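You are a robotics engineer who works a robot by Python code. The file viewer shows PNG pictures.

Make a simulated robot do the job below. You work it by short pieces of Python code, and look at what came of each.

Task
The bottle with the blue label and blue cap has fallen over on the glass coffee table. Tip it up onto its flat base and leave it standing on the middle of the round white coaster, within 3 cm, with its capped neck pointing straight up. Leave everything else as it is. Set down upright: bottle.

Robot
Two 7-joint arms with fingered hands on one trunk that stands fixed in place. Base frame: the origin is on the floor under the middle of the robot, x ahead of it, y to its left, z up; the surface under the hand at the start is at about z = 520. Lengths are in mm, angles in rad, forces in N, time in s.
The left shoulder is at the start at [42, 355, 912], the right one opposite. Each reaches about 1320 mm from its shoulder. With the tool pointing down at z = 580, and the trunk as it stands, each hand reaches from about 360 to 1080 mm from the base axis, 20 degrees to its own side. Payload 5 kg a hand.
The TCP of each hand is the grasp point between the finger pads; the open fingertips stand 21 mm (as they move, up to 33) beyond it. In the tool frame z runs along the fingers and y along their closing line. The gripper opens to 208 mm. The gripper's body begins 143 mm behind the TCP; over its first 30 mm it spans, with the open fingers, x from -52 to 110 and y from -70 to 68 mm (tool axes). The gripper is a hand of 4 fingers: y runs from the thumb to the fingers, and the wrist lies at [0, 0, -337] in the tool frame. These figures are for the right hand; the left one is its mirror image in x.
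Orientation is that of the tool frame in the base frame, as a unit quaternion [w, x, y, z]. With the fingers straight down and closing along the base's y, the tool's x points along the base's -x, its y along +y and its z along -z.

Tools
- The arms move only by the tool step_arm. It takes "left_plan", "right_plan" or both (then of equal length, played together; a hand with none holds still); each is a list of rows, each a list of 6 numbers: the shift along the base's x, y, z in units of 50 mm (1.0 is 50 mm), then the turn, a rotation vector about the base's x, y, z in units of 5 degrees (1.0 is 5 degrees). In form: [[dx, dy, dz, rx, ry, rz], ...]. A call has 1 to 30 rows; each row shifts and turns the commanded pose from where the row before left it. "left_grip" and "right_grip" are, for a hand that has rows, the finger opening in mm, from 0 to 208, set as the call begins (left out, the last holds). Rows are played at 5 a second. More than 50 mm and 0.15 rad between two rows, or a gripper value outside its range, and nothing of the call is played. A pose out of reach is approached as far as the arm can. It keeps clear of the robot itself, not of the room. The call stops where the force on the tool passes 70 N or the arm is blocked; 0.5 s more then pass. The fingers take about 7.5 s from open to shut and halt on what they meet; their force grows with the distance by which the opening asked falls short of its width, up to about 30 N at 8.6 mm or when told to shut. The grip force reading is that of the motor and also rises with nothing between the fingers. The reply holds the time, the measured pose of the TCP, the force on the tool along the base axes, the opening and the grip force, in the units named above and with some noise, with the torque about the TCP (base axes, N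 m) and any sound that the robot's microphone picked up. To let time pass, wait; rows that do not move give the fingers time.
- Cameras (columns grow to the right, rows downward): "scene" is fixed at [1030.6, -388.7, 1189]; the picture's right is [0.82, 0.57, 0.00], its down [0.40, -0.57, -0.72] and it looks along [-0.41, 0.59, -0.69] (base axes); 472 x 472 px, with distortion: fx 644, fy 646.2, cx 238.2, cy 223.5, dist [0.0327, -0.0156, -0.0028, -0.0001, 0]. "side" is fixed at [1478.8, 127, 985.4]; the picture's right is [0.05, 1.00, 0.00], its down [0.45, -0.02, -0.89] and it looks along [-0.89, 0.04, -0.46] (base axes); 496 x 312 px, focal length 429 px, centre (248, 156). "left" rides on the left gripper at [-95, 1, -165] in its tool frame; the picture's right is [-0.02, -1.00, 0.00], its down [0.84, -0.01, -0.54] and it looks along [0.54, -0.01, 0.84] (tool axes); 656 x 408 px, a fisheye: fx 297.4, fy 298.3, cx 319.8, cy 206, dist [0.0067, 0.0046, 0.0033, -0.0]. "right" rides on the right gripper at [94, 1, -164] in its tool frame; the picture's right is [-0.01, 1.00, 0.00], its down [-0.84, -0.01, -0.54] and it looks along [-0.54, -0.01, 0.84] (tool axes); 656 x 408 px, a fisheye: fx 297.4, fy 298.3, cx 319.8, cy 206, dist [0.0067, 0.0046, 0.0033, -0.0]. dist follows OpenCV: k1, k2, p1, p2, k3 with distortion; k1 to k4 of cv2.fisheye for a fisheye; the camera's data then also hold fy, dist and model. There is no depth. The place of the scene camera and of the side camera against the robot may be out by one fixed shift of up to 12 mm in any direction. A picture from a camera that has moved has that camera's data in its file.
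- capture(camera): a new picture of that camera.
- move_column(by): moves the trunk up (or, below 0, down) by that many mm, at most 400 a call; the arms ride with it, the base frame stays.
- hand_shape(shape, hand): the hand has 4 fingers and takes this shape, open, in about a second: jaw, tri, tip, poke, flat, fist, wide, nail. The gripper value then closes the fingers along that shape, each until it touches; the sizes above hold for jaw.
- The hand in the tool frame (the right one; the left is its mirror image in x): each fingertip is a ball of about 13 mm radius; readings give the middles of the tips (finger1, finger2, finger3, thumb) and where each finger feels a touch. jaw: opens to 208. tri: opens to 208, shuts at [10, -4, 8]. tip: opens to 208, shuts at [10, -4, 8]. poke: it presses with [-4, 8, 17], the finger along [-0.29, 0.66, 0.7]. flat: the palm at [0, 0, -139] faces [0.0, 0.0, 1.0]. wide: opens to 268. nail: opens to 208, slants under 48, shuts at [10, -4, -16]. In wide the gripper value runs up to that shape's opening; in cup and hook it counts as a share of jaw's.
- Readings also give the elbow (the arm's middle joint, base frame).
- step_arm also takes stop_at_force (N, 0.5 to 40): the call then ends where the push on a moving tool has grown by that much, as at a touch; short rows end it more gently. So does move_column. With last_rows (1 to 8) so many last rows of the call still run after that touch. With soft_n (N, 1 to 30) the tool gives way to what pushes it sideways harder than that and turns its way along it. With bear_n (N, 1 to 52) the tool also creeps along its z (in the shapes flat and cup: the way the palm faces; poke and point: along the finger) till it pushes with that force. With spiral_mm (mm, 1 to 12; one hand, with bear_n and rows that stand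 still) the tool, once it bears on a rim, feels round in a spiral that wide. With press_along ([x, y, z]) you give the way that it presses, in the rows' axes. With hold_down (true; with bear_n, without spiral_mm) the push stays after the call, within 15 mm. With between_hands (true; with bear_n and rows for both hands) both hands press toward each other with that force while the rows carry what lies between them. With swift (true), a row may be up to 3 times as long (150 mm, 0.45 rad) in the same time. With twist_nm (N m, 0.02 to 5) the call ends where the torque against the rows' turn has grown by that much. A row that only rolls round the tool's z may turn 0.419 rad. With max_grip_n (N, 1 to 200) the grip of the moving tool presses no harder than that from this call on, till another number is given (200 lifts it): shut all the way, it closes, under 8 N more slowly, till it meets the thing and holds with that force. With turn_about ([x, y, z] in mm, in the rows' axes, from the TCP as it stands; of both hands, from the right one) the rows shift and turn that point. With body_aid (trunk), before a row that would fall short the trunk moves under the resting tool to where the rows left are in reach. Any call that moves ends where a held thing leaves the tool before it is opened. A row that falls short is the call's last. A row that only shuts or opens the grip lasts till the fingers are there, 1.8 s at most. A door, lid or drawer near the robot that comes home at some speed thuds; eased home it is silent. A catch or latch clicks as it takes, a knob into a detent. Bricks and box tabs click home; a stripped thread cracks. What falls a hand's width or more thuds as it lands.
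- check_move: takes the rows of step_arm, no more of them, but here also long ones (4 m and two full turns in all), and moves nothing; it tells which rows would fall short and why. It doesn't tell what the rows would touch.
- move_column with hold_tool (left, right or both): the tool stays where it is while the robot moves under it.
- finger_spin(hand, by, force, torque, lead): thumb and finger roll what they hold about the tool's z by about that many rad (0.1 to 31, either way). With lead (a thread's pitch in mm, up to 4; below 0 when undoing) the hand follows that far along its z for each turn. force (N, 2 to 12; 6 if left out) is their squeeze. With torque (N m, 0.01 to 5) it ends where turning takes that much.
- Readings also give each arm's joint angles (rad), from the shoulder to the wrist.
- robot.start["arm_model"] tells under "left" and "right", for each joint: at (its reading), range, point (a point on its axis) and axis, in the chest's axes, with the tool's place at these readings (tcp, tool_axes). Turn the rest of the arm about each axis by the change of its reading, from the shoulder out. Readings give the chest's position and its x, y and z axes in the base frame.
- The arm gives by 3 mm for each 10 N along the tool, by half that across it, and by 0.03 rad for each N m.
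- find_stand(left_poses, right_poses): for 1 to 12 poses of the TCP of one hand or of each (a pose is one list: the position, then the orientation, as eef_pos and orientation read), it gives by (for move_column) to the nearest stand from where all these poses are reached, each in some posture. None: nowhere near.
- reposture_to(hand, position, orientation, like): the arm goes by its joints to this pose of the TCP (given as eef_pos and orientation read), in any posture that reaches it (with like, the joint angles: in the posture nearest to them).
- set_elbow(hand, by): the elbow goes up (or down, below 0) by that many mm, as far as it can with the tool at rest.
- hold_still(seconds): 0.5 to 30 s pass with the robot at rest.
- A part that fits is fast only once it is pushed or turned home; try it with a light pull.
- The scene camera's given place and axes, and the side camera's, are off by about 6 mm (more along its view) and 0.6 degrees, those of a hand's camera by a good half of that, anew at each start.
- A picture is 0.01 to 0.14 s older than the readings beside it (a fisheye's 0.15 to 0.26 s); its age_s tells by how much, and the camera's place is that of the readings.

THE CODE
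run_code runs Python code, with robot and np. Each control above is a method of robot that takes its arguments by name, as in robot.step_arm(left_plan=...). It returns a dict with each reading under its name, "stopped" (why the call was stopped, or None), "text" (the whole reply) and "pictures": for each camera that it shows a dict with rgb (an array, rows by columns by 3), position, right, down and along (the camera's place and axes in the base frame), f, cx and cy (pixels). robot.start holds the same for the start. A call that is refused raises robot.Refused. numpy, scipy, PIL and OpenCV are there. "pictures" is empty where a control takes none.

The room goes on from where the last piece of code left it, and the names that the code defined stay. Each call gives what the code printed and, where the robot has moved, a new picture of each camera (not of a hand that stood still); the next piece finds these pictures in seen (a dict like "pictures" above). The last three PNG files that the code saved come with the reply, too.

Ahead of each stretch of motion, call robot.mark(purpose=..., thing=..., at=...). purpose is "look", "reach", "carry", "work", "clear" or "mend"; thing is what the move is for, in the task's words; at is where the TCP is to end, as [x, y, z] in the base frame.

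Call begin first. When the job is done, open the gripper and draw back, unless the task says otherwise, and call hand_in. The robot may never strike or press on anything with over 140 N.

Request:
begin()

```text
The code runs in /workdir/runs/start0.
time: 0.0
left_eef_pos: [788.6, 503.0, 750.7]
left_orientation: [0.0, -0.052, 0.999, -0.001]
left_ft_force: [1.1, -0.8, -0.5]
left_ft_torque: [-0.03, -0.01, 0.0]
left_finger_gap: 207.9
left_grasp_force: 0.0
left_shape: jaw
left_fingertips: [[-28.7, 117.3, 7.3], [28.9, 116.0, 7.8], [29.3, -117.4, 8.5], [-29.4, -116.8, 7.7]]
left_joint angles: [1.595, 0.84, -1.112, 1.457, -1.665, 1.976, -0.876]
left_elbow: [408.4, 713.7, 904.5]
right_eef_pos: [696.4, -199.5, 743.9]
right_orientation: [0.0, -0.053, 0.999, 0.0]
right_ft_force: [-0.5, 0.1, -0.7]
right_ft_torque: [0.0, 0.0, 0.0]
right_finger_gap: 207.9
right_grasp_force: 0.1
right_shape: jaw
right_fingertips: [[29.9, 115.7, 8.4], [-29.1, 115.9, 9.2], [-29.3, -116.5, 9.4], [28.5, -116.9, 7.9]]
right_joint angles: [1.553, 0.52, -1.089, 1.728, -1.597, 2.009, 2.646]
right_elbow: [501.5, -581.1, 880.4]
trunk travel left (down, up): [-291.0, 330.0]
chest position: [21.8, 1.2, 913.3]
chest axes: [[0.9963, 0.0, -0.086], [0.0, 1.0, 0.0], [0.086, 0.0, 0.9963]]
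at 0 s; pictures: scene, right, left, side
```

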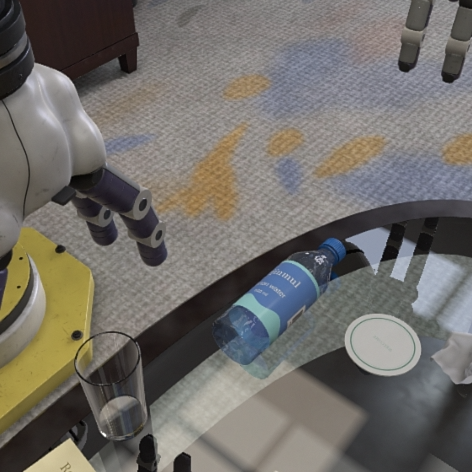

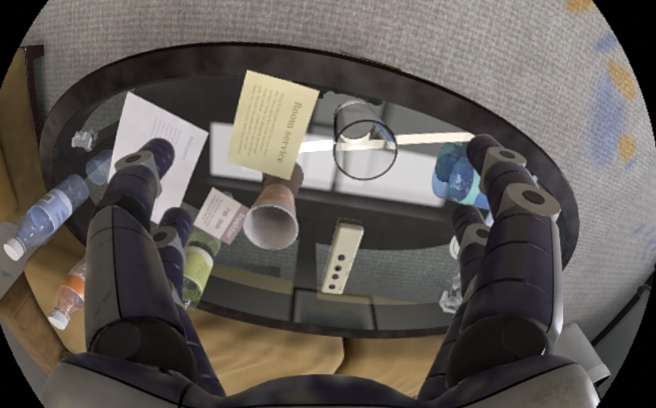

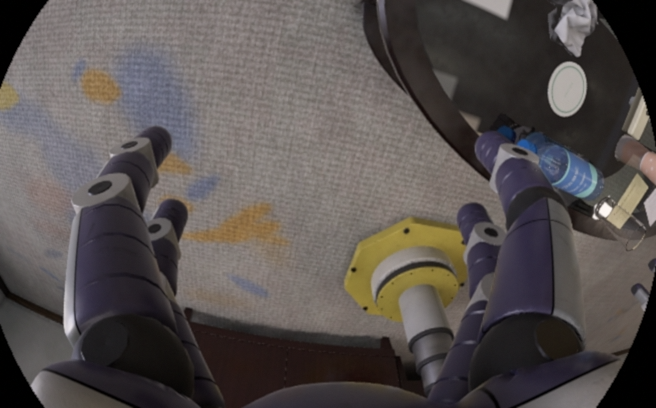

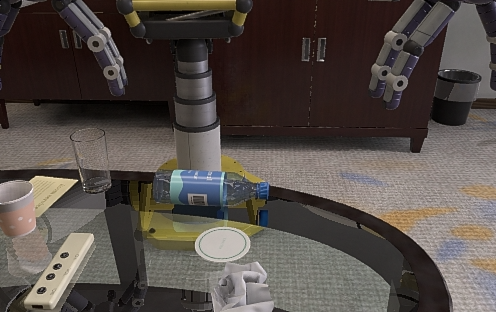

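```python
import numpy as np, cv2
from PIL import Image
st=robot.start
print(st.keys())
P=st['pictures']
for k,v in P.items():
    print(k,{a:(b if a!='rgb' else b.shape) for a,b in v.items()})
print(st['arm_model'])
def crop(p,box,s,name,grid=True):
    x0,y0,x1,y1=box
    im=cv2.resize(p['rgb'][y0:y1,x0:x1],None,fx=s,fy=s,interpolation=cv2.INTER_CUBIC)
    im=np.ascontiguousarray(im)
    if grid:
        for x in range((x0//10+1)*10,x1,10):
            X=int((x-x0+0.5)*s)
            cv2.line(im,(X,0),(X,8),(255,255,0),1); 
            if x%20==0: cv2.putText(im,str(x),(X-12,20),0,0.4,(255,255,0),1)
        for y in range((y0//10+1)*10,y1,10):
            Y=int((y-y0+0.5)*s)
            cv2.line(im,(0,Y),(8,Y),(255,255,0),1)
            if y%20==0: cv2.putText(im,str(y),(10,Y+4),0,0.4,(255,255,0),1)
    Image.fromarray(im).save(name)
crop(P['scene'],(195,220,435,400),5,'a.png')
crop(P['side'],(135,150,295,280),7,'b.png')
crop(P['left'],(470,40,656,240),5,'c.png')
```

```text
dict_keys(['stopped', 'text', 'time', 'left_eef_pos', 'left_orientation', 'left_ft_force', 'left_ft_torque', 'left_finger_gap', 'left_grasp_force', 'left_shape', 'left_fingertips', 'left_joint angles', 'left_elbow', 'right_eef_pos', 'right_orientation', 'right_ft_force', 'right_ft_torque', 'right_finger_gap', 'right_grasp_force', 'right_shape', 'right_fingertips', 'right_joint angles', 'right_elbow', 'trunk travel left (down, up)', 'chest position', 'chest axes', 'pictures', 'arm_model'])
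scene {'position': array([1030.6, -388.7, 1189. ]), 'right': array([0.821 , 0.5709, 0.    ]), 'down': array([ 0.3952, -0.5683, -0.7217]), 'along': array([-0.4121,  0.5926, -0.6922]), 'f': 644.0, 'cx': 238.2, 'cy': 223.5, 'fy': 646.2, 'dist': array([ 0.0327, -0.0156, -0.0028, -0.0001,  0.    ]), 'model': 'radial', 'age_s': 0.048, 'rgb': (472, 472, 3)}
right {'position': array([ 603.4, -210.5,  906.3]), 'right': array([-9.150e-02,  9.958e-01,  1.000e-04]), 'down': array([0.8392, 0.077 , 0.5383]), 'along': array([ 0.5361,  0.0494, -0.8428]), 'f': 297.4, 'cx': 319.8, 'cy': 206.0, 'fy': 298.3, 'dist': array([ 0.0067,  0.0046,  0.0033, -0.    ]), 'model': 'fisheye', 'age_s': 0.217, 'rgb': (408, 656, 3)}
left {'position': array([882.1, 514.4, 917.3]), 'right': array([ 1.191e-01, -9.929e-01, -7.000e-04]), 'down': array([-0.8365, -0.1007,  0.5387]), 'along': array([-0.5349, -0.0635, -0.8426]), 'f': 297.4, 'cx': 319.8, 'cy': 206.0, 'fy': 298.3, 'dist': array([ 0.0067,  0.0046,  0.0033, -0.    ]), 'model': 'fisheye', 'age_s': 0.175, 'rgb': (408, 656, 3)}
side {'position': array([1478.8,  127. ,  985.4]), 'right': array([0.0499, 0.9988, 0.    ]), 'down': array([ 0.4547, -0.0227, -0.8904]), 'along': array([-0.8893,  0.0444, -0.4552]), 'f': 428.6, 'cx': 248.0, 'cy': 156.0, 'age_s': 0.039, 'rgb': (312, 496, 3)}
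{'left': {'at': [1.59541, 0.84003, -1.11247, 1.45822, -1.66417, 1.97501, -0.87598], 'range': [[-1.15192, 2.96706], [-0.40143, 2.56563], [-2.56563, 2.56563], [0.03491, 2.51327], [-2.86234, 2.86234], [-2.00713, 2.00713], [-3.00197, 3.00197]], 'point': [[20.0, 268.6, 0.0], [20.0, 355.3, 0.0], [122.0, 469.2, 2.5], [384.4, 712.6, 25.4], [515.9, 665.7, 93.0], [748.6, 502.2, 239.4], [753.3, 502.2, 184.6]], 'axis': [[0.0, -1.0, 0.0], [-0.0246, 0.0, 0.9997], [-0.6672, -0.7447, -0.0164], [0.3514, -0.2953, -0.8884], [-0.7276, 0.511, -0.4577], [0.5538, 0.8313, 0.0478], [-0.086, 0.0001, 0.9963]], 'slides': [False, False, False, False, False, False, False], 'tcp': [777.6, 502.2, -96.5], 'tool_axes': [[-0.9908, -0.1052, -0.0855], [-0.1048, 0.9944, -0.0091], [0.086, -0.0001, -0.9963]]}, 'right': {'at': [1.55387, 0.52046, -1.08943, 1.7277, -1.59645, 2.0087, 2.6454], 'range': [[-1.15192, 2.96706], [-0.40143, 2.56563], [-2.56563, 2.56563], [0.03491, 2.51327], [-2.86234, 2.86234], [-2.00713, 2.00713], [-3.00197, 3.00197]], 'point': [[20.0, -268.6, 0.0], [20.0, -355.3, 0.0], [152.6, -431.3, -2.3], [478.8, -580.1, 9.4], [559.5, -467.9, 79.6], [657.8, -200.1, 224.2], [662.6, -200.1, 169.4]], 'axis': [[0.0, -1.0, 0.0], [-0.017, 0.0, -0.9999], [0.8675, -0.4972, -0.0147], [-0.2151, -0.4017, 0.8901], [0.3074, 0.8373, 0.4522], [-0.9211, 0.3811, -0.0794], [0.0859, 0.0, -0.9963]], 'slides': [False, False, False, False, False, False, False], 'tcp': [686.8, -200.0, -111.7], 'tool_axes': [[-0.9908, -0.105, -0.0855], [-0.1046, 0.9945, -0.009], [0.0859, 0.0, -0.9963]]}}
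at 0 s; pictures: a.png, b.png, c.png
```

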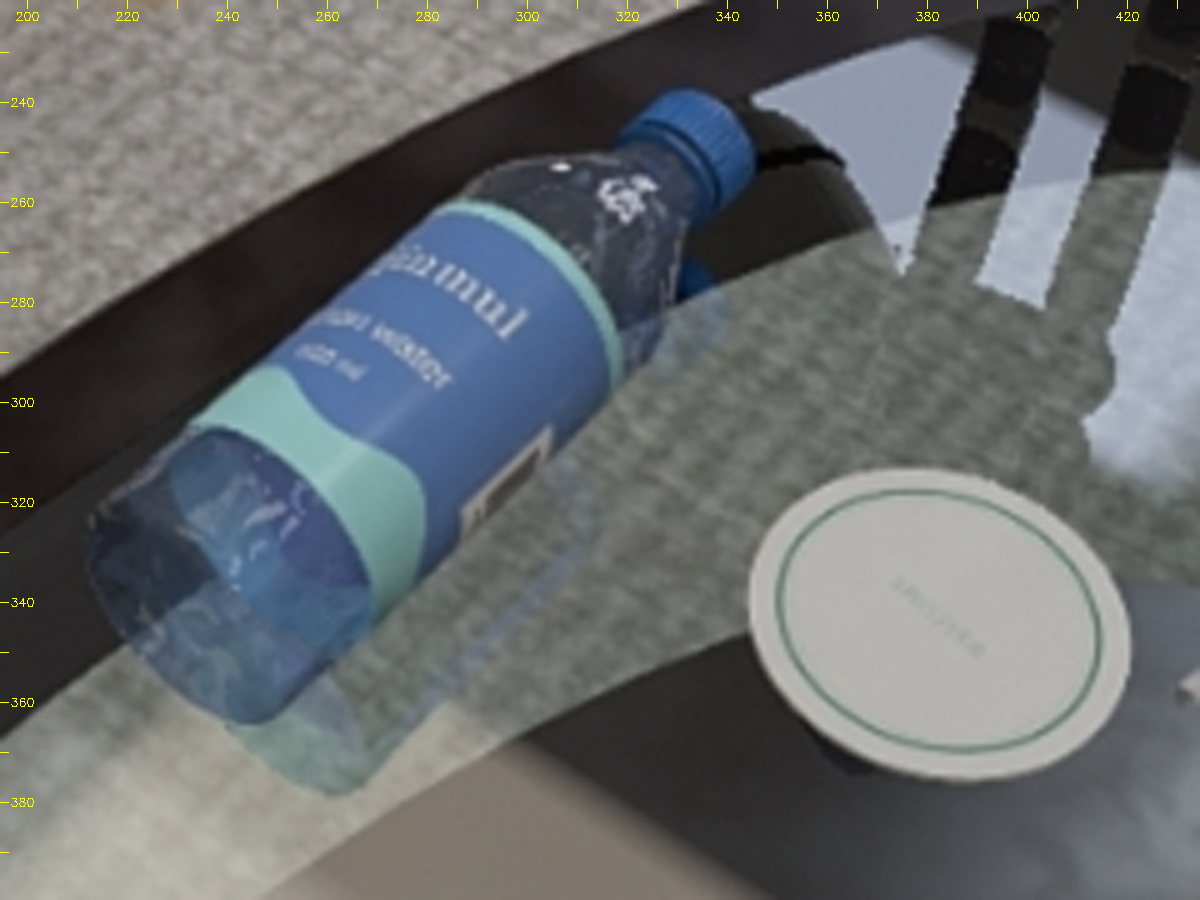

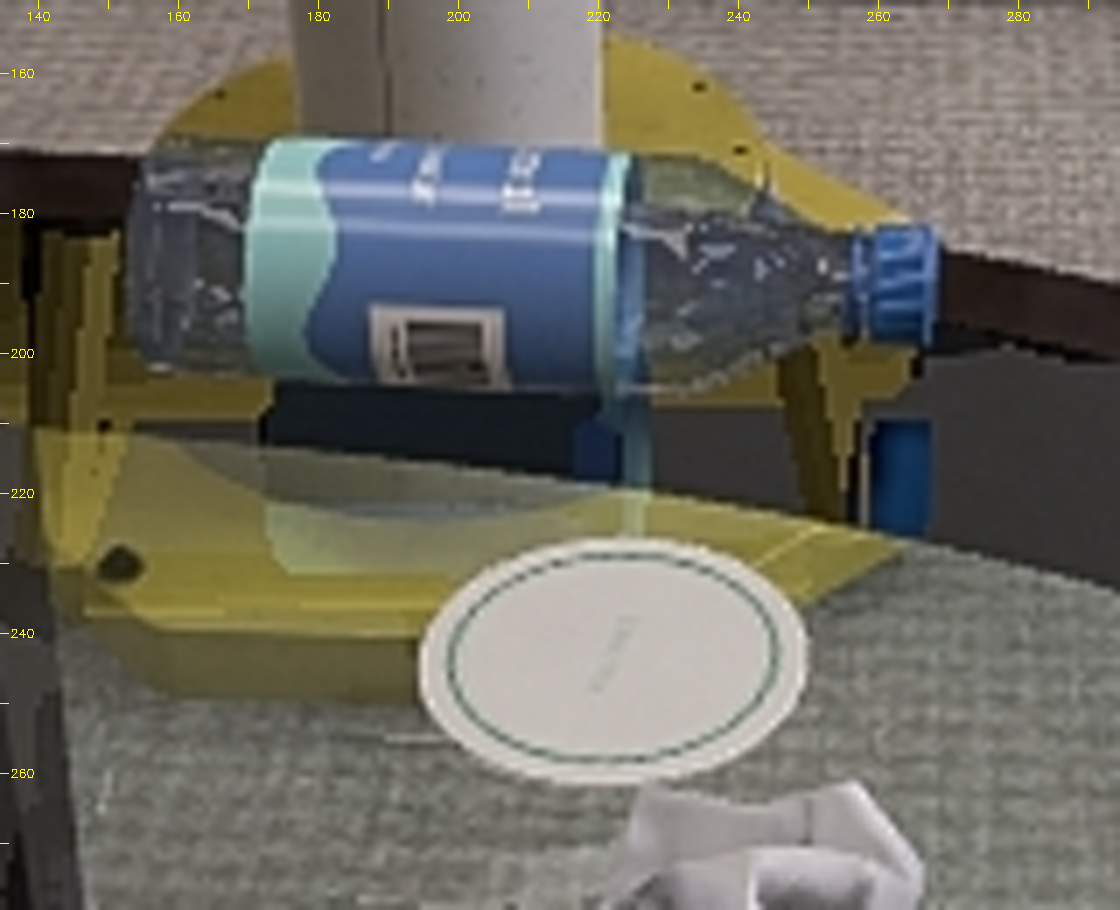

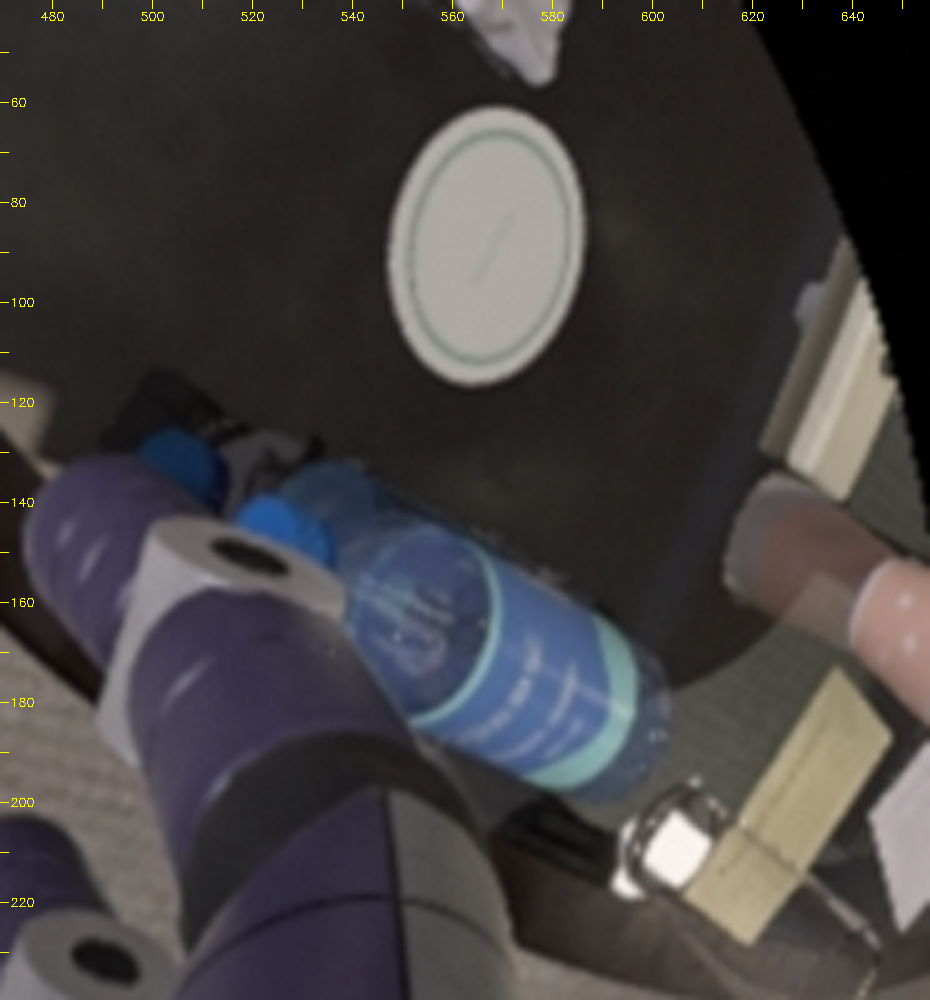

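```python
from scipy.spatial.transform import Rotation as R
from scipy.optimize import least_squares
def Kof(p): return np.array([[p['f'],0,p['cx']],[0,p.get('fy',p['f']),p['cy']],[0,0,1.]])
def Rc(p): return np.array([p['right'],p['down'],p['along']])
def ray(p,uv):
    uv=np.array(uv,float).reshape(1,1,2)
    if p.get('model')=='fisheye': n=cv2.fisheye.undistortPoints(uv,Kof(p),np.array(p['dist'],float)).ravel()
    elif 'dist' in p: n=cv2.undistortPoints(uv,Kof(p),np.array(p['dist'],float)).ravel()
    else: n=(uv.ravel()-[p['cx'],p['cy']])/p['f']
    d=Rc(p).T@np.array([n[0],n[1],1]); return np.array(p['position'],float),d/np.linalg.norm(d)
def proj(p,X):
    X=np.atleast_2d(np.array(X,float)); c=(X-p['position'])@Rc(p).T
    if p.get('model')=='fisheye':
        r=np.hypot(c[:,0],c[:,1]); th=np.arctan2(r,c[:,2]); k=p['dist']
        td=th*(1+k[0]*th**2+k[1]*th**4+k[2]*th**6+k[3]*th**8)
        return np.c_[p['f']*td*c[:,0]/r+p['cx'],p['fy']*td*c[:,1]/r+p['cy']]
    d=np.array(p.get('dist',np.zeros(5)),float)
    return cv2.projectPoints(c.reshape(-1,1,3),np.zeros(3),np.zeros(3),Kof(p),d)[0].reshape(-1,2)
def tri(obs):
    A=np.zeros((3,3));b=np.zeros(3);rs=[ray(p,uv) for p,uv in obs]
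    for o,d in rs:
        M=np.eye(3)-np.outer(d,d);A+=M;b+=M@o
    X=np.linalg.solve(A,b)
    return X.round(1),[round(float(np.linalg.norm(np.cross(X-o,d))),1) for o,d in rs]
def onz(p,uv,z):
    o,d=ray(p,uv); return (o+d*(z-o[2])/d[2]).round(1)
S,D,L,Rr=P['scene'],P['side'],P['left'],P['right']
print('coaster',tri([(S,(382.4,343.7)),(D,(222,243.4)),(L,(567,89))]))
print('coaster SD',tri([(S,(382.4,343.7)),(D,(222,243.4))]))
for z in (515,520,525):
  for p,uv in [(S,(382.4,343.7)),(D,(222,243.4)),(L,(567,89))]: print(z,onz(p,uv,z))
print('coaster edge',onz(D,(194.3,244.5),522),onz(D,(250,243),522))
print('cap',tri([(S,(333.5,249.5)),(D,(263.5,190.2)),(L,(527,147))]))
print('cap',tri([(S,(333.5,249.5)),(D,(263.5,190.2))]))
print('base',tri([(S,(234,341)),(D,(154,186))]))
crop(P['scene'],(0,280,220,472),5,'a.png')
crop(P['side'],(0,110,300,312),4,'b.png')
crop(P['right'],(300,70,600,340),4,'c.png')
```

```text
coaster (array([903.4, 110.4, 522.8]), [3.5, 3.8, 1.0])
coaster SD (array([903.8, 109.6, 524.1]), [3.5, 3.5])
515 [904.1 112.5 515. ]
515 [888.1 111.6 515. ]
515 [904.1 103.9 515. ]
520 [905.1 108.8 520. ]
520 [894.4 111.8 520. ]
520 [903.8 109.  520. ]
525 [906.  105.1 525. ]
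525 [900.7 111.9 525. ]
525 [903.5 114.1 525. ]
coaster edge [897.5  65.1 522. ] [898.2 159.4 522. ]
cap (array([791.7, 188.2, 557.3]), [3.8, 3.8, 3.8])
cap (array([787.5, 189.3, 555.4]), [2.8, 2.8])
base (array([766.6, -17.8, 560.6]), [0.4, 0.4])
at 0 s; pictures: a.png, b.png, c.png
```

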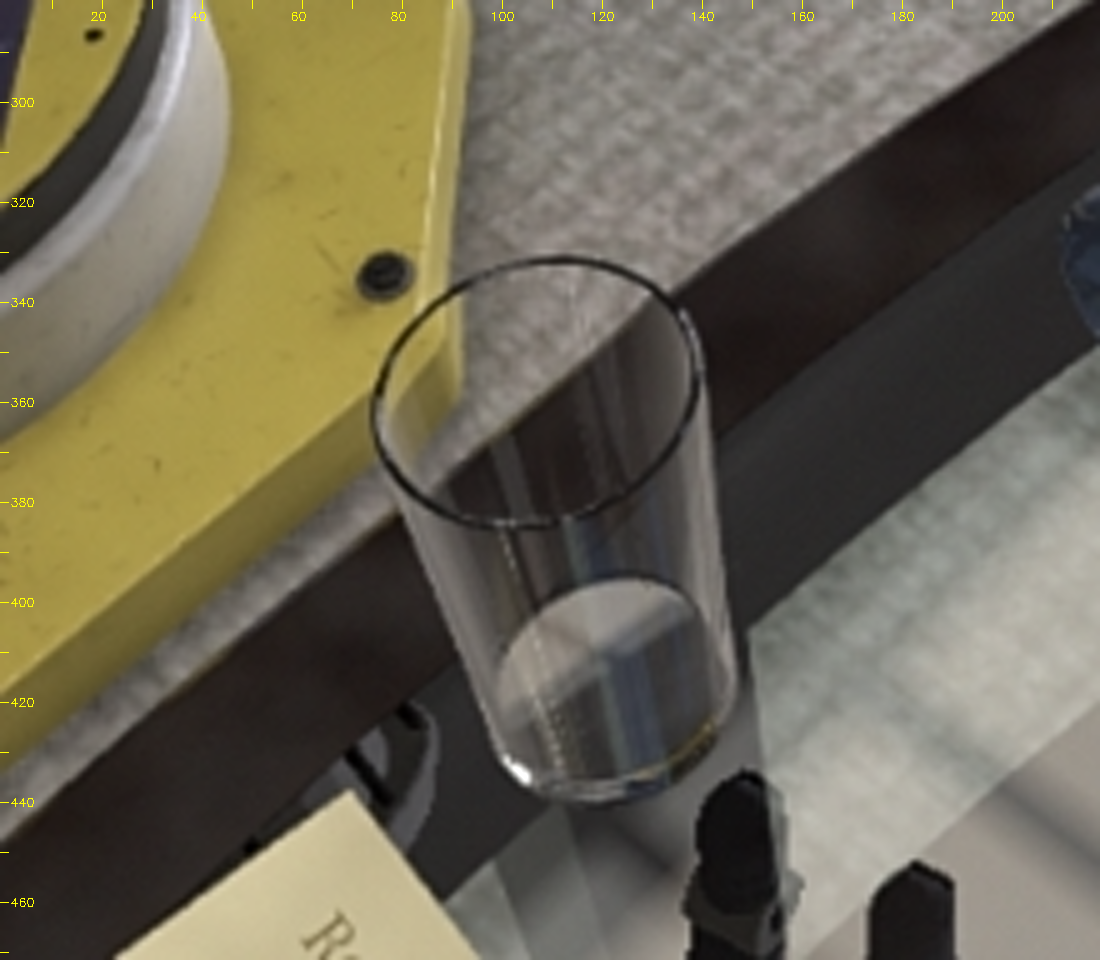

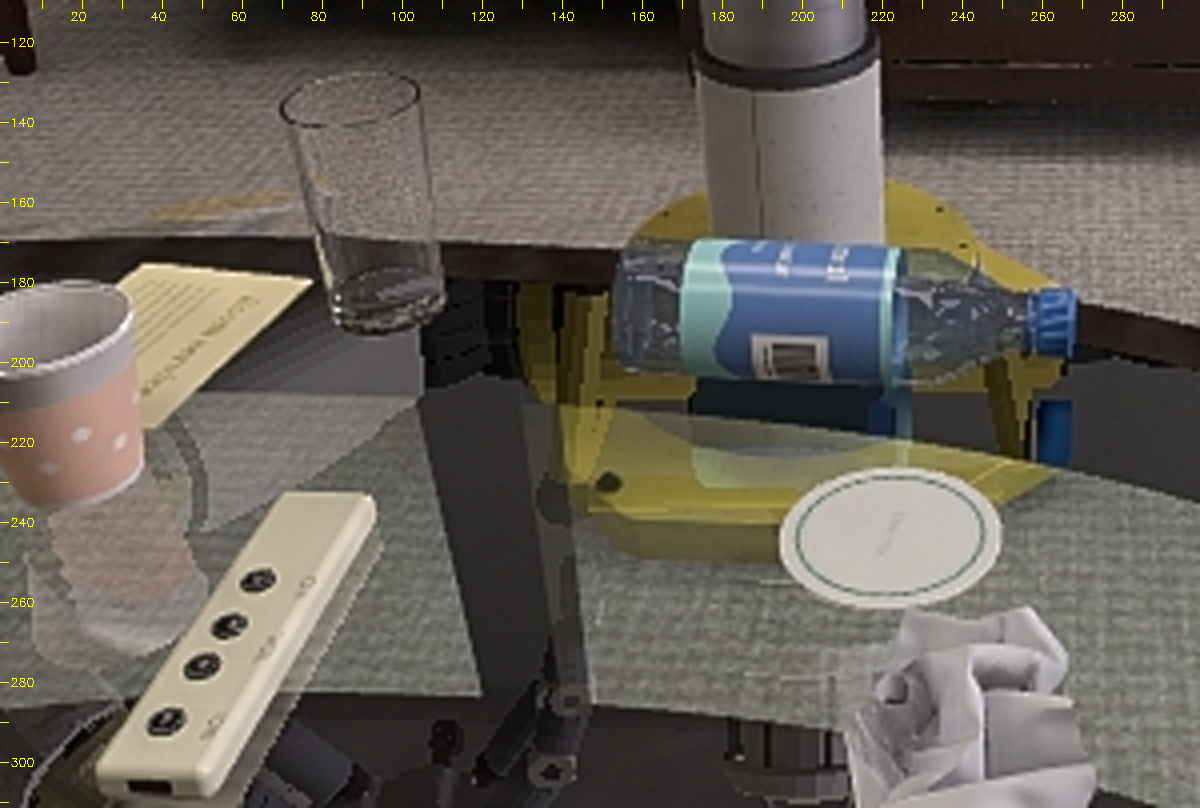

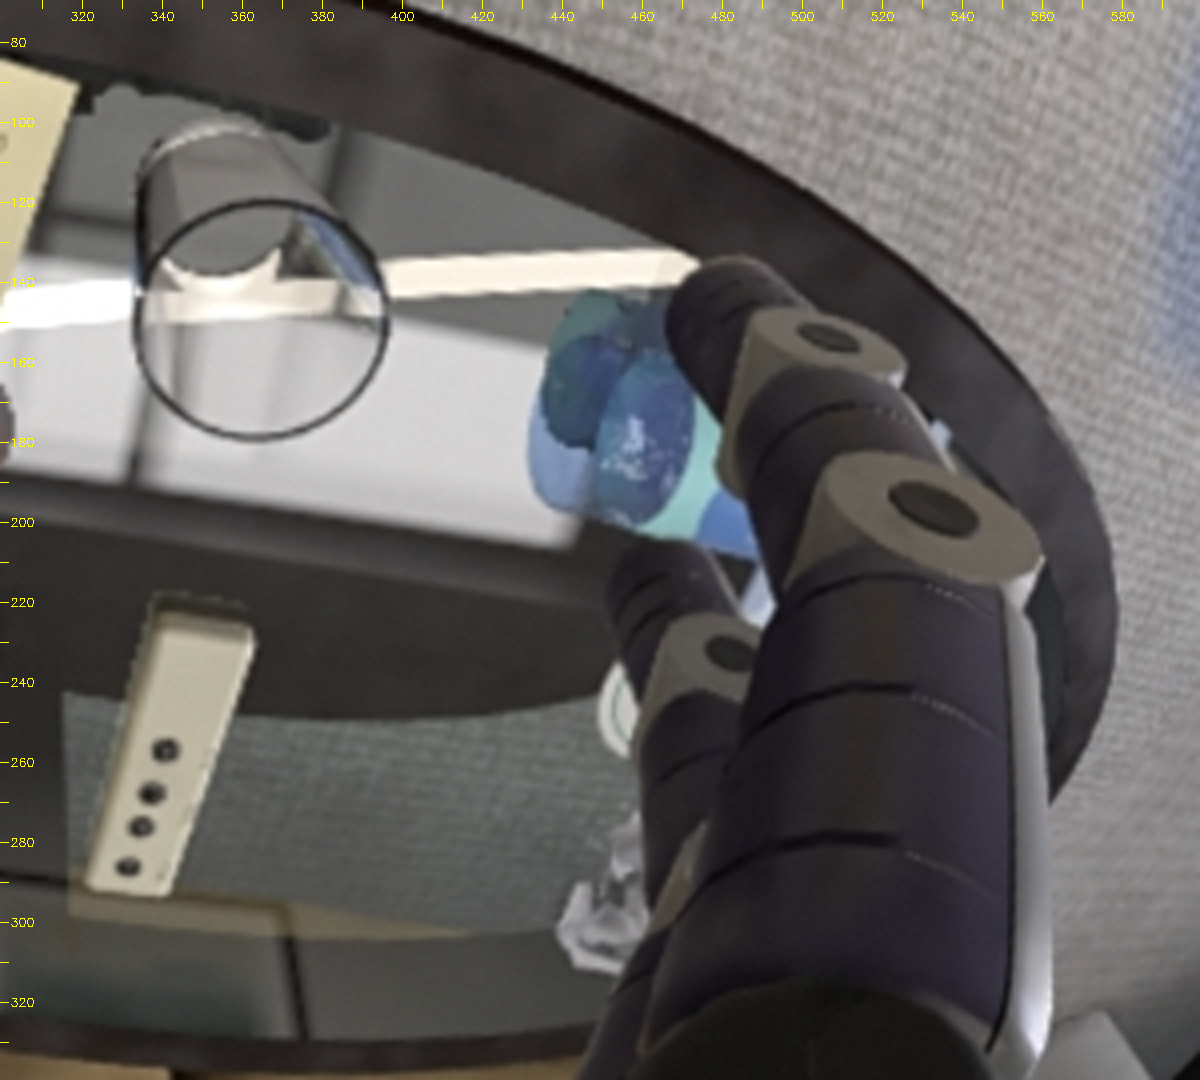

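```python
def Rq(q): return R.from_quat([q[1],q[2],q[3],q[0]])
def qof(r): q=r.as_quat(); return [q[3],q[0],q[1],q[2]]
def tips(s,h): return Rq(s[h+'_orientation']).apply(np.array(s[h+'_fingertips']))+np.array(s[h+'_eef_pos'])
def avg(cam,n=6):
    ps=[robot.capture(camera=cam)['pictures'][cam] for _ in range(n)]
    p=dict(ps[-1]); p['rgb']=np.mean([q['rgb'].astype(float) for q in ps],0).round().astype(np.uint8)
    for k in ('position','right','down','along'): p[k]=np.mean([q[k] for q in ps],0)
    return p
def ov(p,box,s,pts=(),circ=(),lines=()):
    x0,y0,x1,y1=box
    im=np.ascontiguousarray(cv2.resize(p['rgb'][y0:y1,x0:x1],None,fx=s,fy=s,interpolation=cv2.INTER_CUBIC))
    im=(255*(im/255.)**0.7).astype(np.uint8)
    f=lambda u:(int(round((u[0]-x0+.5)*s)),int(round((u[1]-y0+.5)*s)))
    for X in pts: cv2.circle(im,f(proj(p,X)[0]),1,(255,0,0),-1)
    for X,r in circ:
        u=proj(p,X)[0]; cv2.circle(im,f(u),int(s*r*p['f']/((X-p['position'])@p['along'])),(255,0,0),1)
    for l in lines:
        cv2.polylines(im,[np.array([f(u) for u in proj(p,l)])],False,(255,0,0),1)
    return im
tl,tr=tips(st,'left'),tips(st,'right')
print(tl,tr)
c=[(t,13) for t in np.r_[tl,tr]]
print(proj(S,np.r_[tl,tr]),proj(D,np.r_[tl,tr]))
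Image.fromarray(np.hstack([ov(S,(75,180,175,280),7,circ=c),ov(S,(372,0,472,100),7,circ=c)])).save('a.png')
Image.fromarray(np.hstack([ov(D,(80,45,150,115),10,circ=c),ov(D,(355,45,425,115),10,circ=c)])).save('b.png')
```

```text
[[804.96725572 622.63099112 743.16283184]
 [747.81355823 615.35683328 742.67141458]
 [771.6480111  383.17570975 742.43746175]
 [829.9684087  389.86845587 743.23016171]] [[ 654.42582248  -87.61314455  735.5       ]
 [ 713.07346709  -81.17157782  734.7       ]
 [ 737.86219222 -312.24584966  734.5       ]
 [ 680.42897313 -318.75932375  736.        ]]
[[ 4.92887882e+02  8.12079960e-03]
 [ 4.55296893e+02 -7.04523281e+00]
 [ 4.07287804e+02  6.05480623e+01]
 [ 4.50802566e+02  7.06640379e+01]
 [ 1.01766414e+02  2.30935195e+02]
 [ 1.50809190e+02  2.51909279e+02]
 [-2.70728679e+01  4.51492804e+02]
 [-8.35502304e+01  4.16928243e+02]] [[518.3458308   96.26379539]
 [495.27068591  86.22877535]
 [373.91373237  92.62491968]
 [389.15286029 103.65227992]
 [117.2244381   80.52128671]
 [113.75835849  90.42741448]
 [-22.53494448  97.11925552]
 [-10.66765736  86.23024892]]
at 0 s; pictures: a.png, b.png
```

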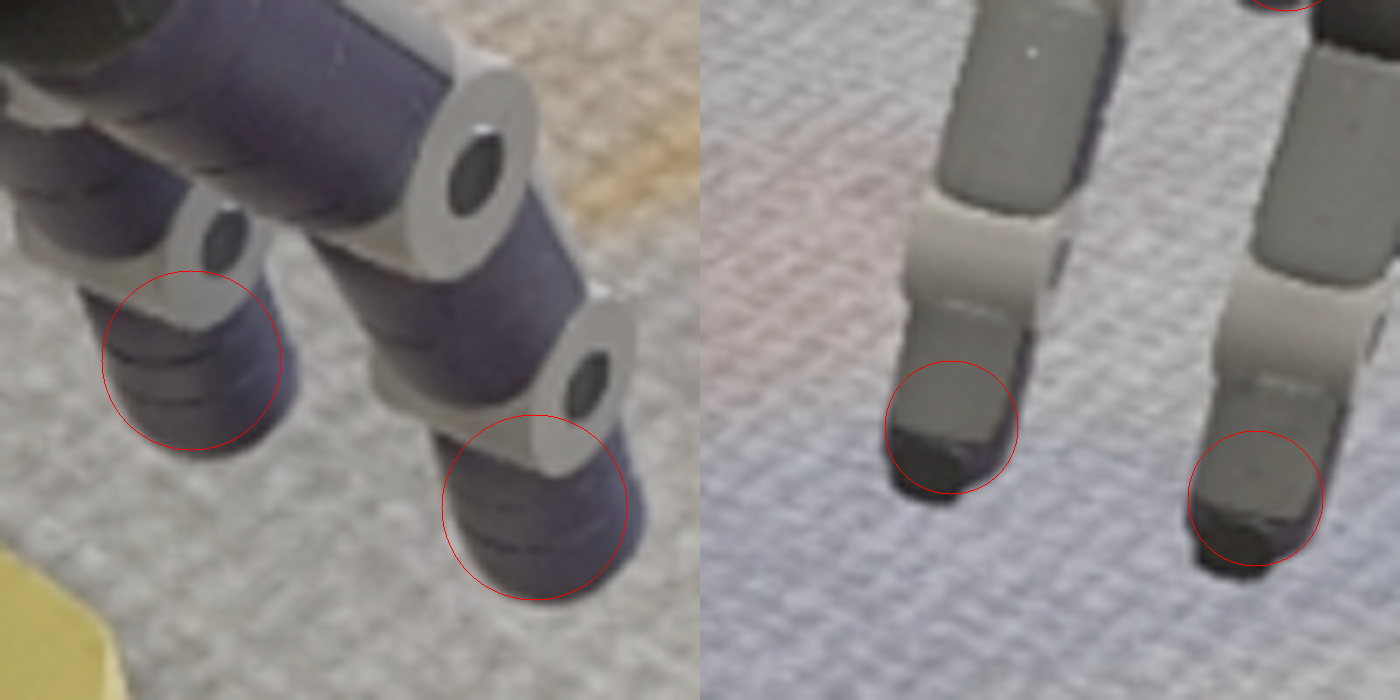

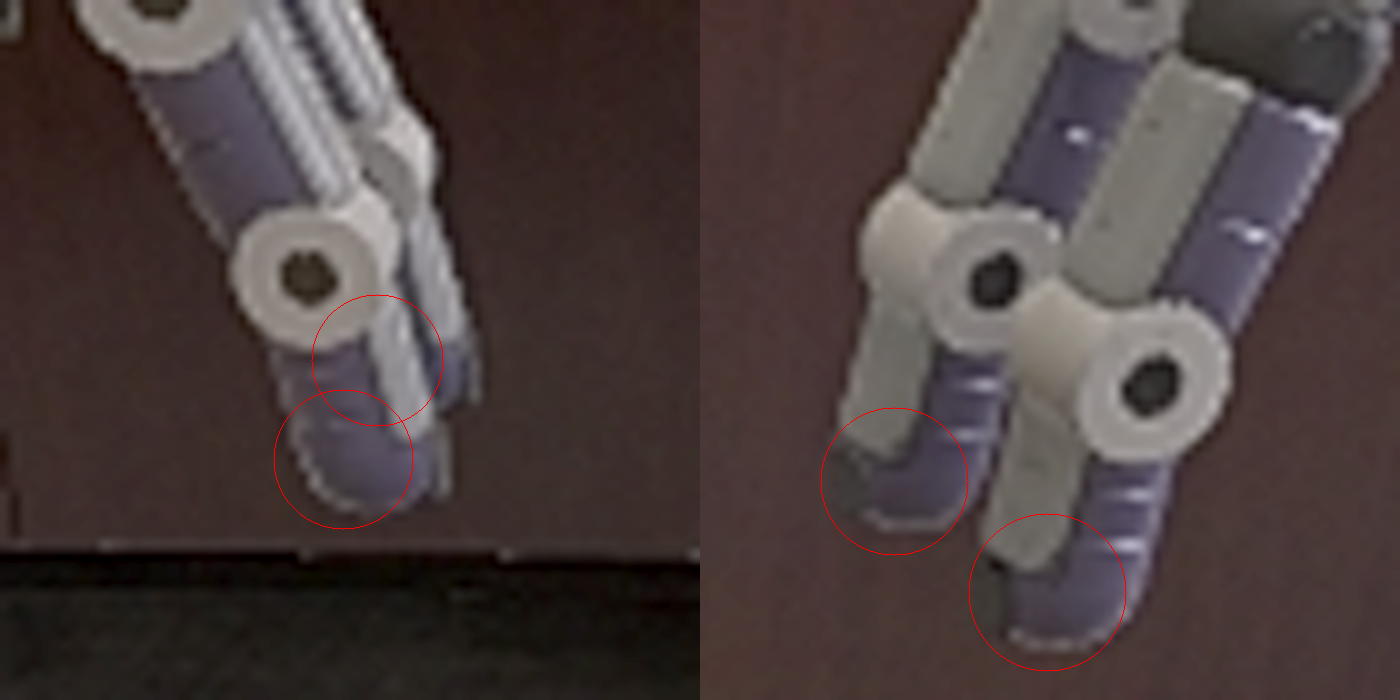

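```python
cams={'S':S,'D':D,'L':L,'R':Rr}
known=[('S',tr[0],(103.4,231.6)),('S',tr[1],(152.8,251.9)),('S',tl[2],(406.2,61.3)),('S',tl[3],(449.7,72)),
       ('D',tr[1],(116.5,89.0)),('D',tl[2],(375.3,90.3)),('D',tl[3],(390.4,101.6))]
feat={'coaster':{'S':(382.4,343.3),'D':(222.1,243.2),'L':(566.9,88.8)},
 'rim':{'S':(107.2,357.3),'D':(87.3,134.1),'R':(365,149.5)},
 'card':{'S':(70,437.3),'D':(77.7,179.3),'R':(319.3,91),'L':(606,218)},
 'b1':{'D':(63.7,254.3),'R':(340.7,257)},'b4':{'D':(41,289.5),'R':(331.5,286)},
 'cap':{'S':(333.3,249.7),'D':(263.5,190.2)}}
def adj(p,x):
    q=dict(p); q['position']=p['position']+x[:3]; r=R.from_rotvec(np.radians(x[3:]))
    for k in('right','down','along'): q[k]=r.apply(p[k])
    return q
def bundle(cams,known,feat,extra=None):
    cn=list(cams);fn=list(feat)
    x0=np.r_[np.zeros(6*len(cn)),np.concatenate([tri([(cams[c],u) for c,u in feat[f].items()])[0] for f in fn])]
    def un(x): return {c:adj(cams[c],x[6*i:6*i+6]) for i,c in enumerate(cn)},{f:x[6*len(cn)+3*i:6*len(cn)+3*i+3] for i,f in enumerate(fn)}
    def res(x):
        C,F=un(x);r=[]
        for i,c in enumerate(cn):
            k=1 if c in 'SD' else .55
            r+=list(x[6*i:6*i+3]/(5*k))+list(x[6*i+3:6*i+6]/(.4*k))
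        for c,X,u in known: r+=list((proj(C[c],X)[0]-u)/.8)
        for f in fn:
            for c,u in feat[f].items(): r+=list((proj(C[c],F[f])[0]-u)/.6)
        return np.array(r)
    s=least_squares(res,x0); print(s.cost,s.x[:6*len(cn)].reshape(-1,6).round(2)); return un(s.x)
C,F=bundle(cams,known,feat)
for f in F: print(f,F[f].round(1))
sil=[('D',(176,169.3)),('D',(222,171.4)),('D',(175,203.9)),('D',(220,205.9)),
     ('S',(233,304)),('S',(282,261.3)),('S',(277.5,337.5)),('S',(316,299.5)),
     ('L',(567.5,150.5)),('L',(591,164)),('L',(553,184.7)),('L',(577,196))]
def axis_res(x,sil,C):
    a=np.array([x[0],0,x[1]]);d=np.array([x[2],1,0]);d/=np.linalg.norm(d);r=[]
    for c,u in sil:
        o,v=ray(C[c],u);n=np.cross(v,d);n/=np.linalg.norm(n);r.append(abs((o-a)@n)-x[3])
    return r
s=least_squares(axis_res,[768,553,.1,32],args=(sil,C));print(s.x,np.round(s.fun,1))
A0=np.array([s.x[0],0,s.x[1]]);ax=np.array([s.x[2],1,0]);ax/=np.linalg.norm(ax);rad=s.x[3]
def along_axis(p,u):
    o,v=ray(p,u);t=np.linalg.lstsq(np.c_[ax,-v],o-A0,rcond=None)[0];return t[0]
for n,u in dict(base=(155.5,186),lab0=(172.5,186.5),lab1=(224,188.6),top=(268,190.3)).items():
    t=along_axis(C['D'],u);print(n,t,A0+t*ax)
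print('paper',tri([(C['S'],(430,357)),(C['D'],(226,262))]), onz(C['L'],(577,56),540))
```

```text
7.621333900953315 [[-2.98 -4.61 -1.57  0.28  0.02 -0.3 ]
 [ 5.62  0.65  0.56 -0.12 -0.16  0.32]
 [ 0.42  0.91  1.6  -0.09  0.02 -0.17]
 [-1.23  1.71  2.05 -0.05  0.03  0.02]]
coaster [903.9 108.4 521.3]
rim [ 704.2 -154.9  639.5]
card [ 673.4 -203.8  520.7]
b1 [ 937.3 -142.6  535.4]
b4 [1012.3 -149.7  534.5]
cap [788.2 187.7 553.6]
[7.62397456e+02 5.51604607e+02 1.27543657e-01 3.31958632e+01] [ 0.5 -0.1  0.2  0.2  0.1  0.3  0.5 -0.4 -0.4 -0.  -1.   0.2]
base -22.077226608723773 [759.60427325 -21.8998188  551.60460735]
lab0 11.649927994028433 [763.87139047  11.5563117  551.60460735]
lab1 112.67073571479591 [776.65241613 111.76533812 551.60460735]
top 197.54701407225065 [787.39085623 195.95956911 551.60460735]
paper (array([962.2, 115.4, 531. ]), [0.1, 0.1]) [959.  125.3 540. ]
at 0 s; pictures: none, as the robot has not moved
```

```python
from scipy.special import comb
ez=np.array([0,0,1.])
base=A0+(-22)*ax; base[2]=552.5
def graspR(a,th):
    z=-np.cos(th)*ez-np.sin(th)*a; x=-np.cos(th)*a+np.sin(th)*ez
    return R.from_matrix(np.c_[x,np.cross(z,x),z])
def placeR(psi,th):
    h=np.array([np.cos(psi),np.sin(psi),0]); z=np.cos(th)*h-np.sin(th)*ez; x=-np.cos(th)*ez-np.sin(th)*h
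    return R.from_matrix(np.c_[x,np.cross(z,x),z])
def pose(s,h='left'): return np.array(s[h+'_eef_pos'],float),Rq(s[h+'_orientation'])
sm=lambda t:(lambda u:u*u*(3-2*u))(np.clip(t,0,1))
def bez(cp,t):
    n=len(cp)-1; return sum(comb(n,i)*t**i*(1-t)**(n-i)*np.array(cp[i],float) for i in range(n+1))
def path(cp,r0,r1,n,t0=0,t1=1):
    rv=(r1*r0.inv()).as_rotvec()
    return [(bez(cp,sm(t)),R.from_rotvec(rv*sm((t-t0)/(t1-t0)))*r0) for t in np.linspace(0,1,n+1)]
def rows(ps):
    return [[float(v) for v in np.r_[(b[0]-a[0])/50,np.degrees((b[1]*a[1].inv()).as_rotvec())/5]] for a,b in zip(ps[:-1],ps[1:])]
def mx(rw):
    rw=np.array(rw);return np.linalg.norm(rw[:,:3],axis=1).max()*50,np.radians(np.linalg.norm(rw[:,3:],axis=1).max()*5)
th=np.radians(15)
Rg=graspR(ax,th); zg=Rg.apply(ez)
G=base+92*ax-10*zg
pre=G-100*zg
p0,r0=pose(st)
print(G,pre,np.degrees((Rg*r0.inv()).magnitude()))
co=F['coaster']
for psi in (-30,-15,0,15,30):
    Rp=placeR(np.radians(psi),th); zp=Rp.apply(ez)
    Pp=co+[0,0,92]-10*zp
    ps=path([p0,[788,250,770],pre-70*zg,pre],r0,Rg,8)+[(G,Rg)]+path([G,G+[0,0,140],Pp+[-30,0,100],Pp+[0,0,25]],Rg,Rp,14,.12,.92)[1:]+[(Pp,Rp),(Pp-130*zp,Rp)]
    r=robot.check_move(left_plan=rows(ps)); print(psi,np.degrees((Rp*Rg.inv()).magnitude()).round(),r['text'])
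```

```text
[771.58122287  72.00488749 562.15925826] [774.85576891  97.67881063 658.75184089] 77.98575910719435
-30 134.0 every row is in reach
left fingertips at the last pose, as now bent (base frame): [[858.0, 269.0, 675.0], [845.0, 276.0, 619.0], [728.0, 73.0, 619.0], [742.0, 66.0, 675.0]]
-15 125.0 left hand would fall short: row 20, 21, 22, 23, 24, 25 (row 20: joint 5 at its end (1 is at the shoulder); short by 5.0 mm and 0.07 rad; another posture of the arm reaches the last pose; with body_aid the robot looks for a place from which the rows are in reach)
left fingertips at the last pose, as now bent (base frame): [[818.0, 252.0, 675.0], [803.0, 255.0, 619.0], [743.0, 29.0, 619.0], [758.0, 25.0, 675.0]]
0 116.0 every row is in reach
left fingertips at the last pose, as now bent (base frame): [[783.0, 225.0, 675.0], [768.0, 224.0, 619.0], [769.0, -10.0, 619.0], [784.0, -9.0, 675.0]]
15 108.0 every row is in reach
left fingertips at the last pose, as now bent (base frame): [[757.0, 190.0, 675.0], [743.0, 186.0, 619.0], [804.0, -40.0, 619.0], [818.0, -36.0, 675.0]]
30 101.0 left hand would fall short: row 19, 20, 21, 22, 23, 24, 25 (row 19: the arm would meet the other arm; short by 6.0 mm and 0.07 rad; another posture of the arm reaches the last pose; with body_aid the robot looks for a place from which the rows are in reach)
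left fingertips at the last pose, as now bent (base frame): [[741.0, 149.0, 675.0], [728.0, 141.0, 619.0], [846.0, -61.0, 619.0], [859.0, -54.0, 675.0]]
at 0 s; pictures: scene, side
```

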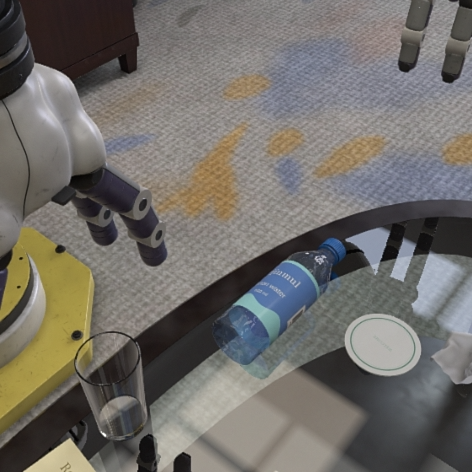

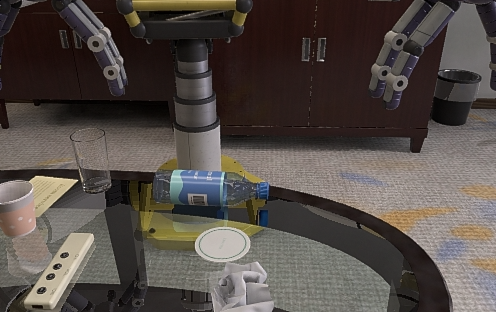

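```python
AM=st['arm_model']['left']
def fk(q,s=st):
    Rt=np.eye(3);t=np.zeros(3);pts=[];axs=[]
    for i in range(7):
        p=np.array(AM['point'][i]);a=np.array(AM['axis'][i]);a=a/np.linalg.norm(a)
        pts.append(Rt@p+t);axs.append(Rt@a)
        Ri=R.from_rotvec(a*(q[i]-AM['at'][i])).as_matrix()
        t=Rt@(p-Ri@p)+t;Rt=Rt@Ri
    Cx=np.array(s['chest axes']).T;cp=np.array(s['chest position'])
    return Cx@(Rt@AM['tcp']+t)+cp,R.from_matrix(Cx@Rt@np.array(AM['tool_axes']).T),np.array(pts)@Cx.T+cp,np.array(axs)@Cx.T
lo,hi=np.array(AM['range']).T
def ik(q,p,r,s=st):
    q=np.array(q,float)
    for _ in range(60):
        x,rr,pts,axs=fk(q,s); e=np.r_[(p-x)/300,(r*rr.inv()).as_rotvec()]
        if np.linalg.norm(e)<1e-4:break
        J=np.r_[np.cross(axs,x-pts).T/300,axs.T]
        dq=J.T@np.linalg.solve(J@J.T+1e-3*np.eye(6),e); q=np.clip(q+dq*min(1,.1/np.abs(dq).max()),lo,hi)
    return q,np.linalg.norm(e)
q0=st['left_joint angles'];print(fk(q0)[0],fk(q0)[2].round())
def whole(thd,psi):
    th=np.radians(thd);Rg=graspR(ax,th); zg=Rg.apply(ez);G=base+92*ax-10*zg;pre=G-100*zg
    Rp=placeR(np.radians(psi),th); zp=Rp.apply(ez);Pp=co+[0,0,92]-10*zp
    return path([p0,[788,250,770],pre-70*zg,pre],r0,Rg,7)+[(G,Rg)]+path([G,G+[0,0,140],Pp+[-30,0,100],Pp+[0,0,25]],Rg,Rp,19,.12,.92)[1:]+[(Pp,Rp),(Pp-50*zp,Rp),(Pp-110*zp,Rp)]
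np.set_printoptions(suppress=True,linewidth=160)
for psi in (-45,-30,0,15):
    q=q0;print(psi)
    for i,(p,r) in enumerate(whole(15,psi)):
        q,e=ik(q,p,r)
        if i in(7,8,13,15,17,19,21,23,27,29):print(i,q.round(2),round(e,3),fk(q)[2][3].round())
for thd in (10,15,20,25):
    print(thd,[(psi,robot.check_move(left_plan=rows(whole(thd,psi)))['text'].startswith('every')) for psi in (-60,-45,-35,-25,-15,-10,-5,0,5,10,15,20)])
```

```text
[788.25956573 504.11444108 750.125112  ] [[  42.  270.  912.]
 [  42.  356.  912.]
 [ 144.  470.  905.]
 [ 407.  714.  905.]
 [ 544.  667.  961.]
 [ 789.  504. 1087.]
 [ 788.  504. 1032.]]
-45
7 [ 1.44  0.42 -1.1   1.5  -1.64  1.73  0.91] 0.0 [513. 535. 826.]
8 [ 1.35  0.4  -1.15  1.5  -1.72  1.63  0.9 ] 0.0 [506. 524. 778.]
13 [ 1.42  0.41 -1.16  1.58 -1.76  1.66  0.81] 0.0 [513. 529. 815.]
15 [ 1.47  0.45 -1.2   1.72 -1.9   1.61  0.62] 0.0 [509. 549. 839.]
17 [ 1.49  0.54 -1.27  1.89 -2.11  1.47  0.36] 0.0 [492. 590. 847.]
19 [ 1.45  0.67 -1.34  2.02 -2.37  1.19  0.06] 0.0 [456. 646. 835.]
21 [ 1.39  0.8  -1.42  2.03 -2.59  0.82 -0.24] 0.0 [412. 695. 817.]
23 [ 1.35  0.86 -1.48  1.94 -2.73  0.46 -0.45] 0.0 [388. 717. 807.]
27 [ 1.33  0.86 -1.51  1.85 -2.81  0.25 -0.55] 0.0 [385. 717. 797.]
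29 [ 1.27  0.94 -1.48  1.92 -2.85  0.24 -0.55] 0.0 [347. 748. 790.]
-30
7 [ 1.44  0.42 -1.1   1.5  -1.64  1.73  0.91] 0.0 [513. 535. 826.]
8 [ 1.35  0.4  -1.15  1.5  -1.72  1.63  0.9 ] 0.0 [506. 524. 778.]
13 [ 1.43  0.4  -1.17  1.57 -1.76  1.67  0.83] 0.0 [515. 524. 818.]
15 [ 1.5   0.42 -1.22  1.69 -1.9   1.66  0.67] 0.0 [517. 533. 847.]
17 [ 1.54  0.48 -1.31  1.85 -2.12  1.57  0.46] 0.0 [508. 561. 865.]
19 [ 1.54  0.58 -1.42  2.   -2.4   1.38  0.23] 0.0 [485. 606. 863.]
21 [ 1.49  0.69 -1.53  2.06 -2.72  1.11  0.04] 0.0 [452. 654. 846.]
23 [ 1.14  0.74 -1.23  2.03 -2.86  0.88 -0.39] 0.073 [395. 674. 723.]
27 [ 0.79  0.64 -0.86  1.97 -2.86  0.73 -0.89] 0.0 [336. 637. 602.]
29 [ 0.66  0.67 -0.76  2.06 -2.86  0.75 -0.95] 0.0 [289. 651. 575.]
0
7 [ 1.44  0.42 -1.1   1.5  -1.64  1.73  0.91] 0.0 [513. 535. 826.]
8 [ 1.35  0.4  -1.15  1.5  -1.72  1.63  0.9 ] 0.0 [506. 524. 778.]
13 [ 1.44  0.38 -1.18  1.54 -1.76  1.7   0.86] 0.0 [520. 514. 823.]
15 [ 1.53  0.36 -1.25  1.61 -1.88  1.74  0.76] 0.0 [529. 503. 862.]
17 [ 1.61  0.36 -1.37  1.72 -2.07  1.74  0.62] 0.0 [532. 500. 894.]
19 [ 1.65  0.38 -1.53  1.85 -2.33  1.68  0.49] 0.0 [529. 509. 912.]
21 [ 1.68  0.41 -1.71  1.94 -2.62  1.59  0.4 ] 0.0 [524. 526. 916.]
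23 [ 1.73  0.42 -1.93  1.97 -2.86  1.49  0.4 ] 0.001 [521. 533. 934.]
27 [ 2.01  0.21 -2.39  1.95 -2.86  1.37  0.77] 0.0 [ 523.  440. 1061.]
29 [ 2.04  0.16 -2.44  2.05 -2.84  1.45  0.87] 0.0 [ 522.  414. 1075.]
15
7 [ 1.44  0.42 -1.1   1.5  -1.64  1.73  0.91] 0.0 [513. 535. 826.]
8 [ 1.35  0.4  -1.15  1.5  -1.72  1.63  0.9 ] 0.0 [506. 524. 778.]
13 [ 1.45  0.37 -1.18  1.53 -1.75  1.71  0.88] 0.0 [522. 509. 825.]
15 [ 1.54  0.33 -1.26  1.57 -1.86  1.78  0.8 ] 0.0 [533. 488. 867.]
17 [ 1.63  0.3  -1.39  1.64 -2.04  1.81  0.69] 0.0 [540. 470. 904.]
19 [ 1.69  0.28 -1.56  1.73 -2.26  1.79  0.59] 0.0 [542. 460. 927.]
21 [ 1.72  0.27 -1.75  1.8  -2.5   1.76  0.52] 0.0 [542. 457. 937.]
23 [ 1.73  0.26 -1.92  1.84 -2.71  1.72  0.49] 0.0 [543. 454. 937.]
27 [ 1.72  0.25 -2.02  1.82 -2.84  1.69  0.49] 0.0 [544. 448. 927.]
29 [ 1.7   0.22 -2.02  1.9  -2.84  1.79  0.53] 0.0 [546. 436. 917.]
10 [(-60, True), (-45, True), (-35, False), (-25, False), (-15, False), (-10, False), (-5, False), (0, True), (5, True), (10, True), (15, True), (20, True)]
15 [(-60, True), (-45, True), (-35, True), (-25, False), (-15, False), (-10, False), (-5, False), (0, True), (5, True), (10, True), (15, True), (20, True)]
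20 [(-60, True), (-45, True), (-35, True), (-25, False), (-15, False), (-10, False), (-5, True), (0, True), (5, True), (10, True), (15, True), (20, True)]
25 [(-60, True), (-45, True), (-35, True), (-25, True), (-15, False), (-10, True), (-5, True), (0, True), (5, True), (10, True), (15, True), (20, True)]
at 0 s; pictures: scene, side
```

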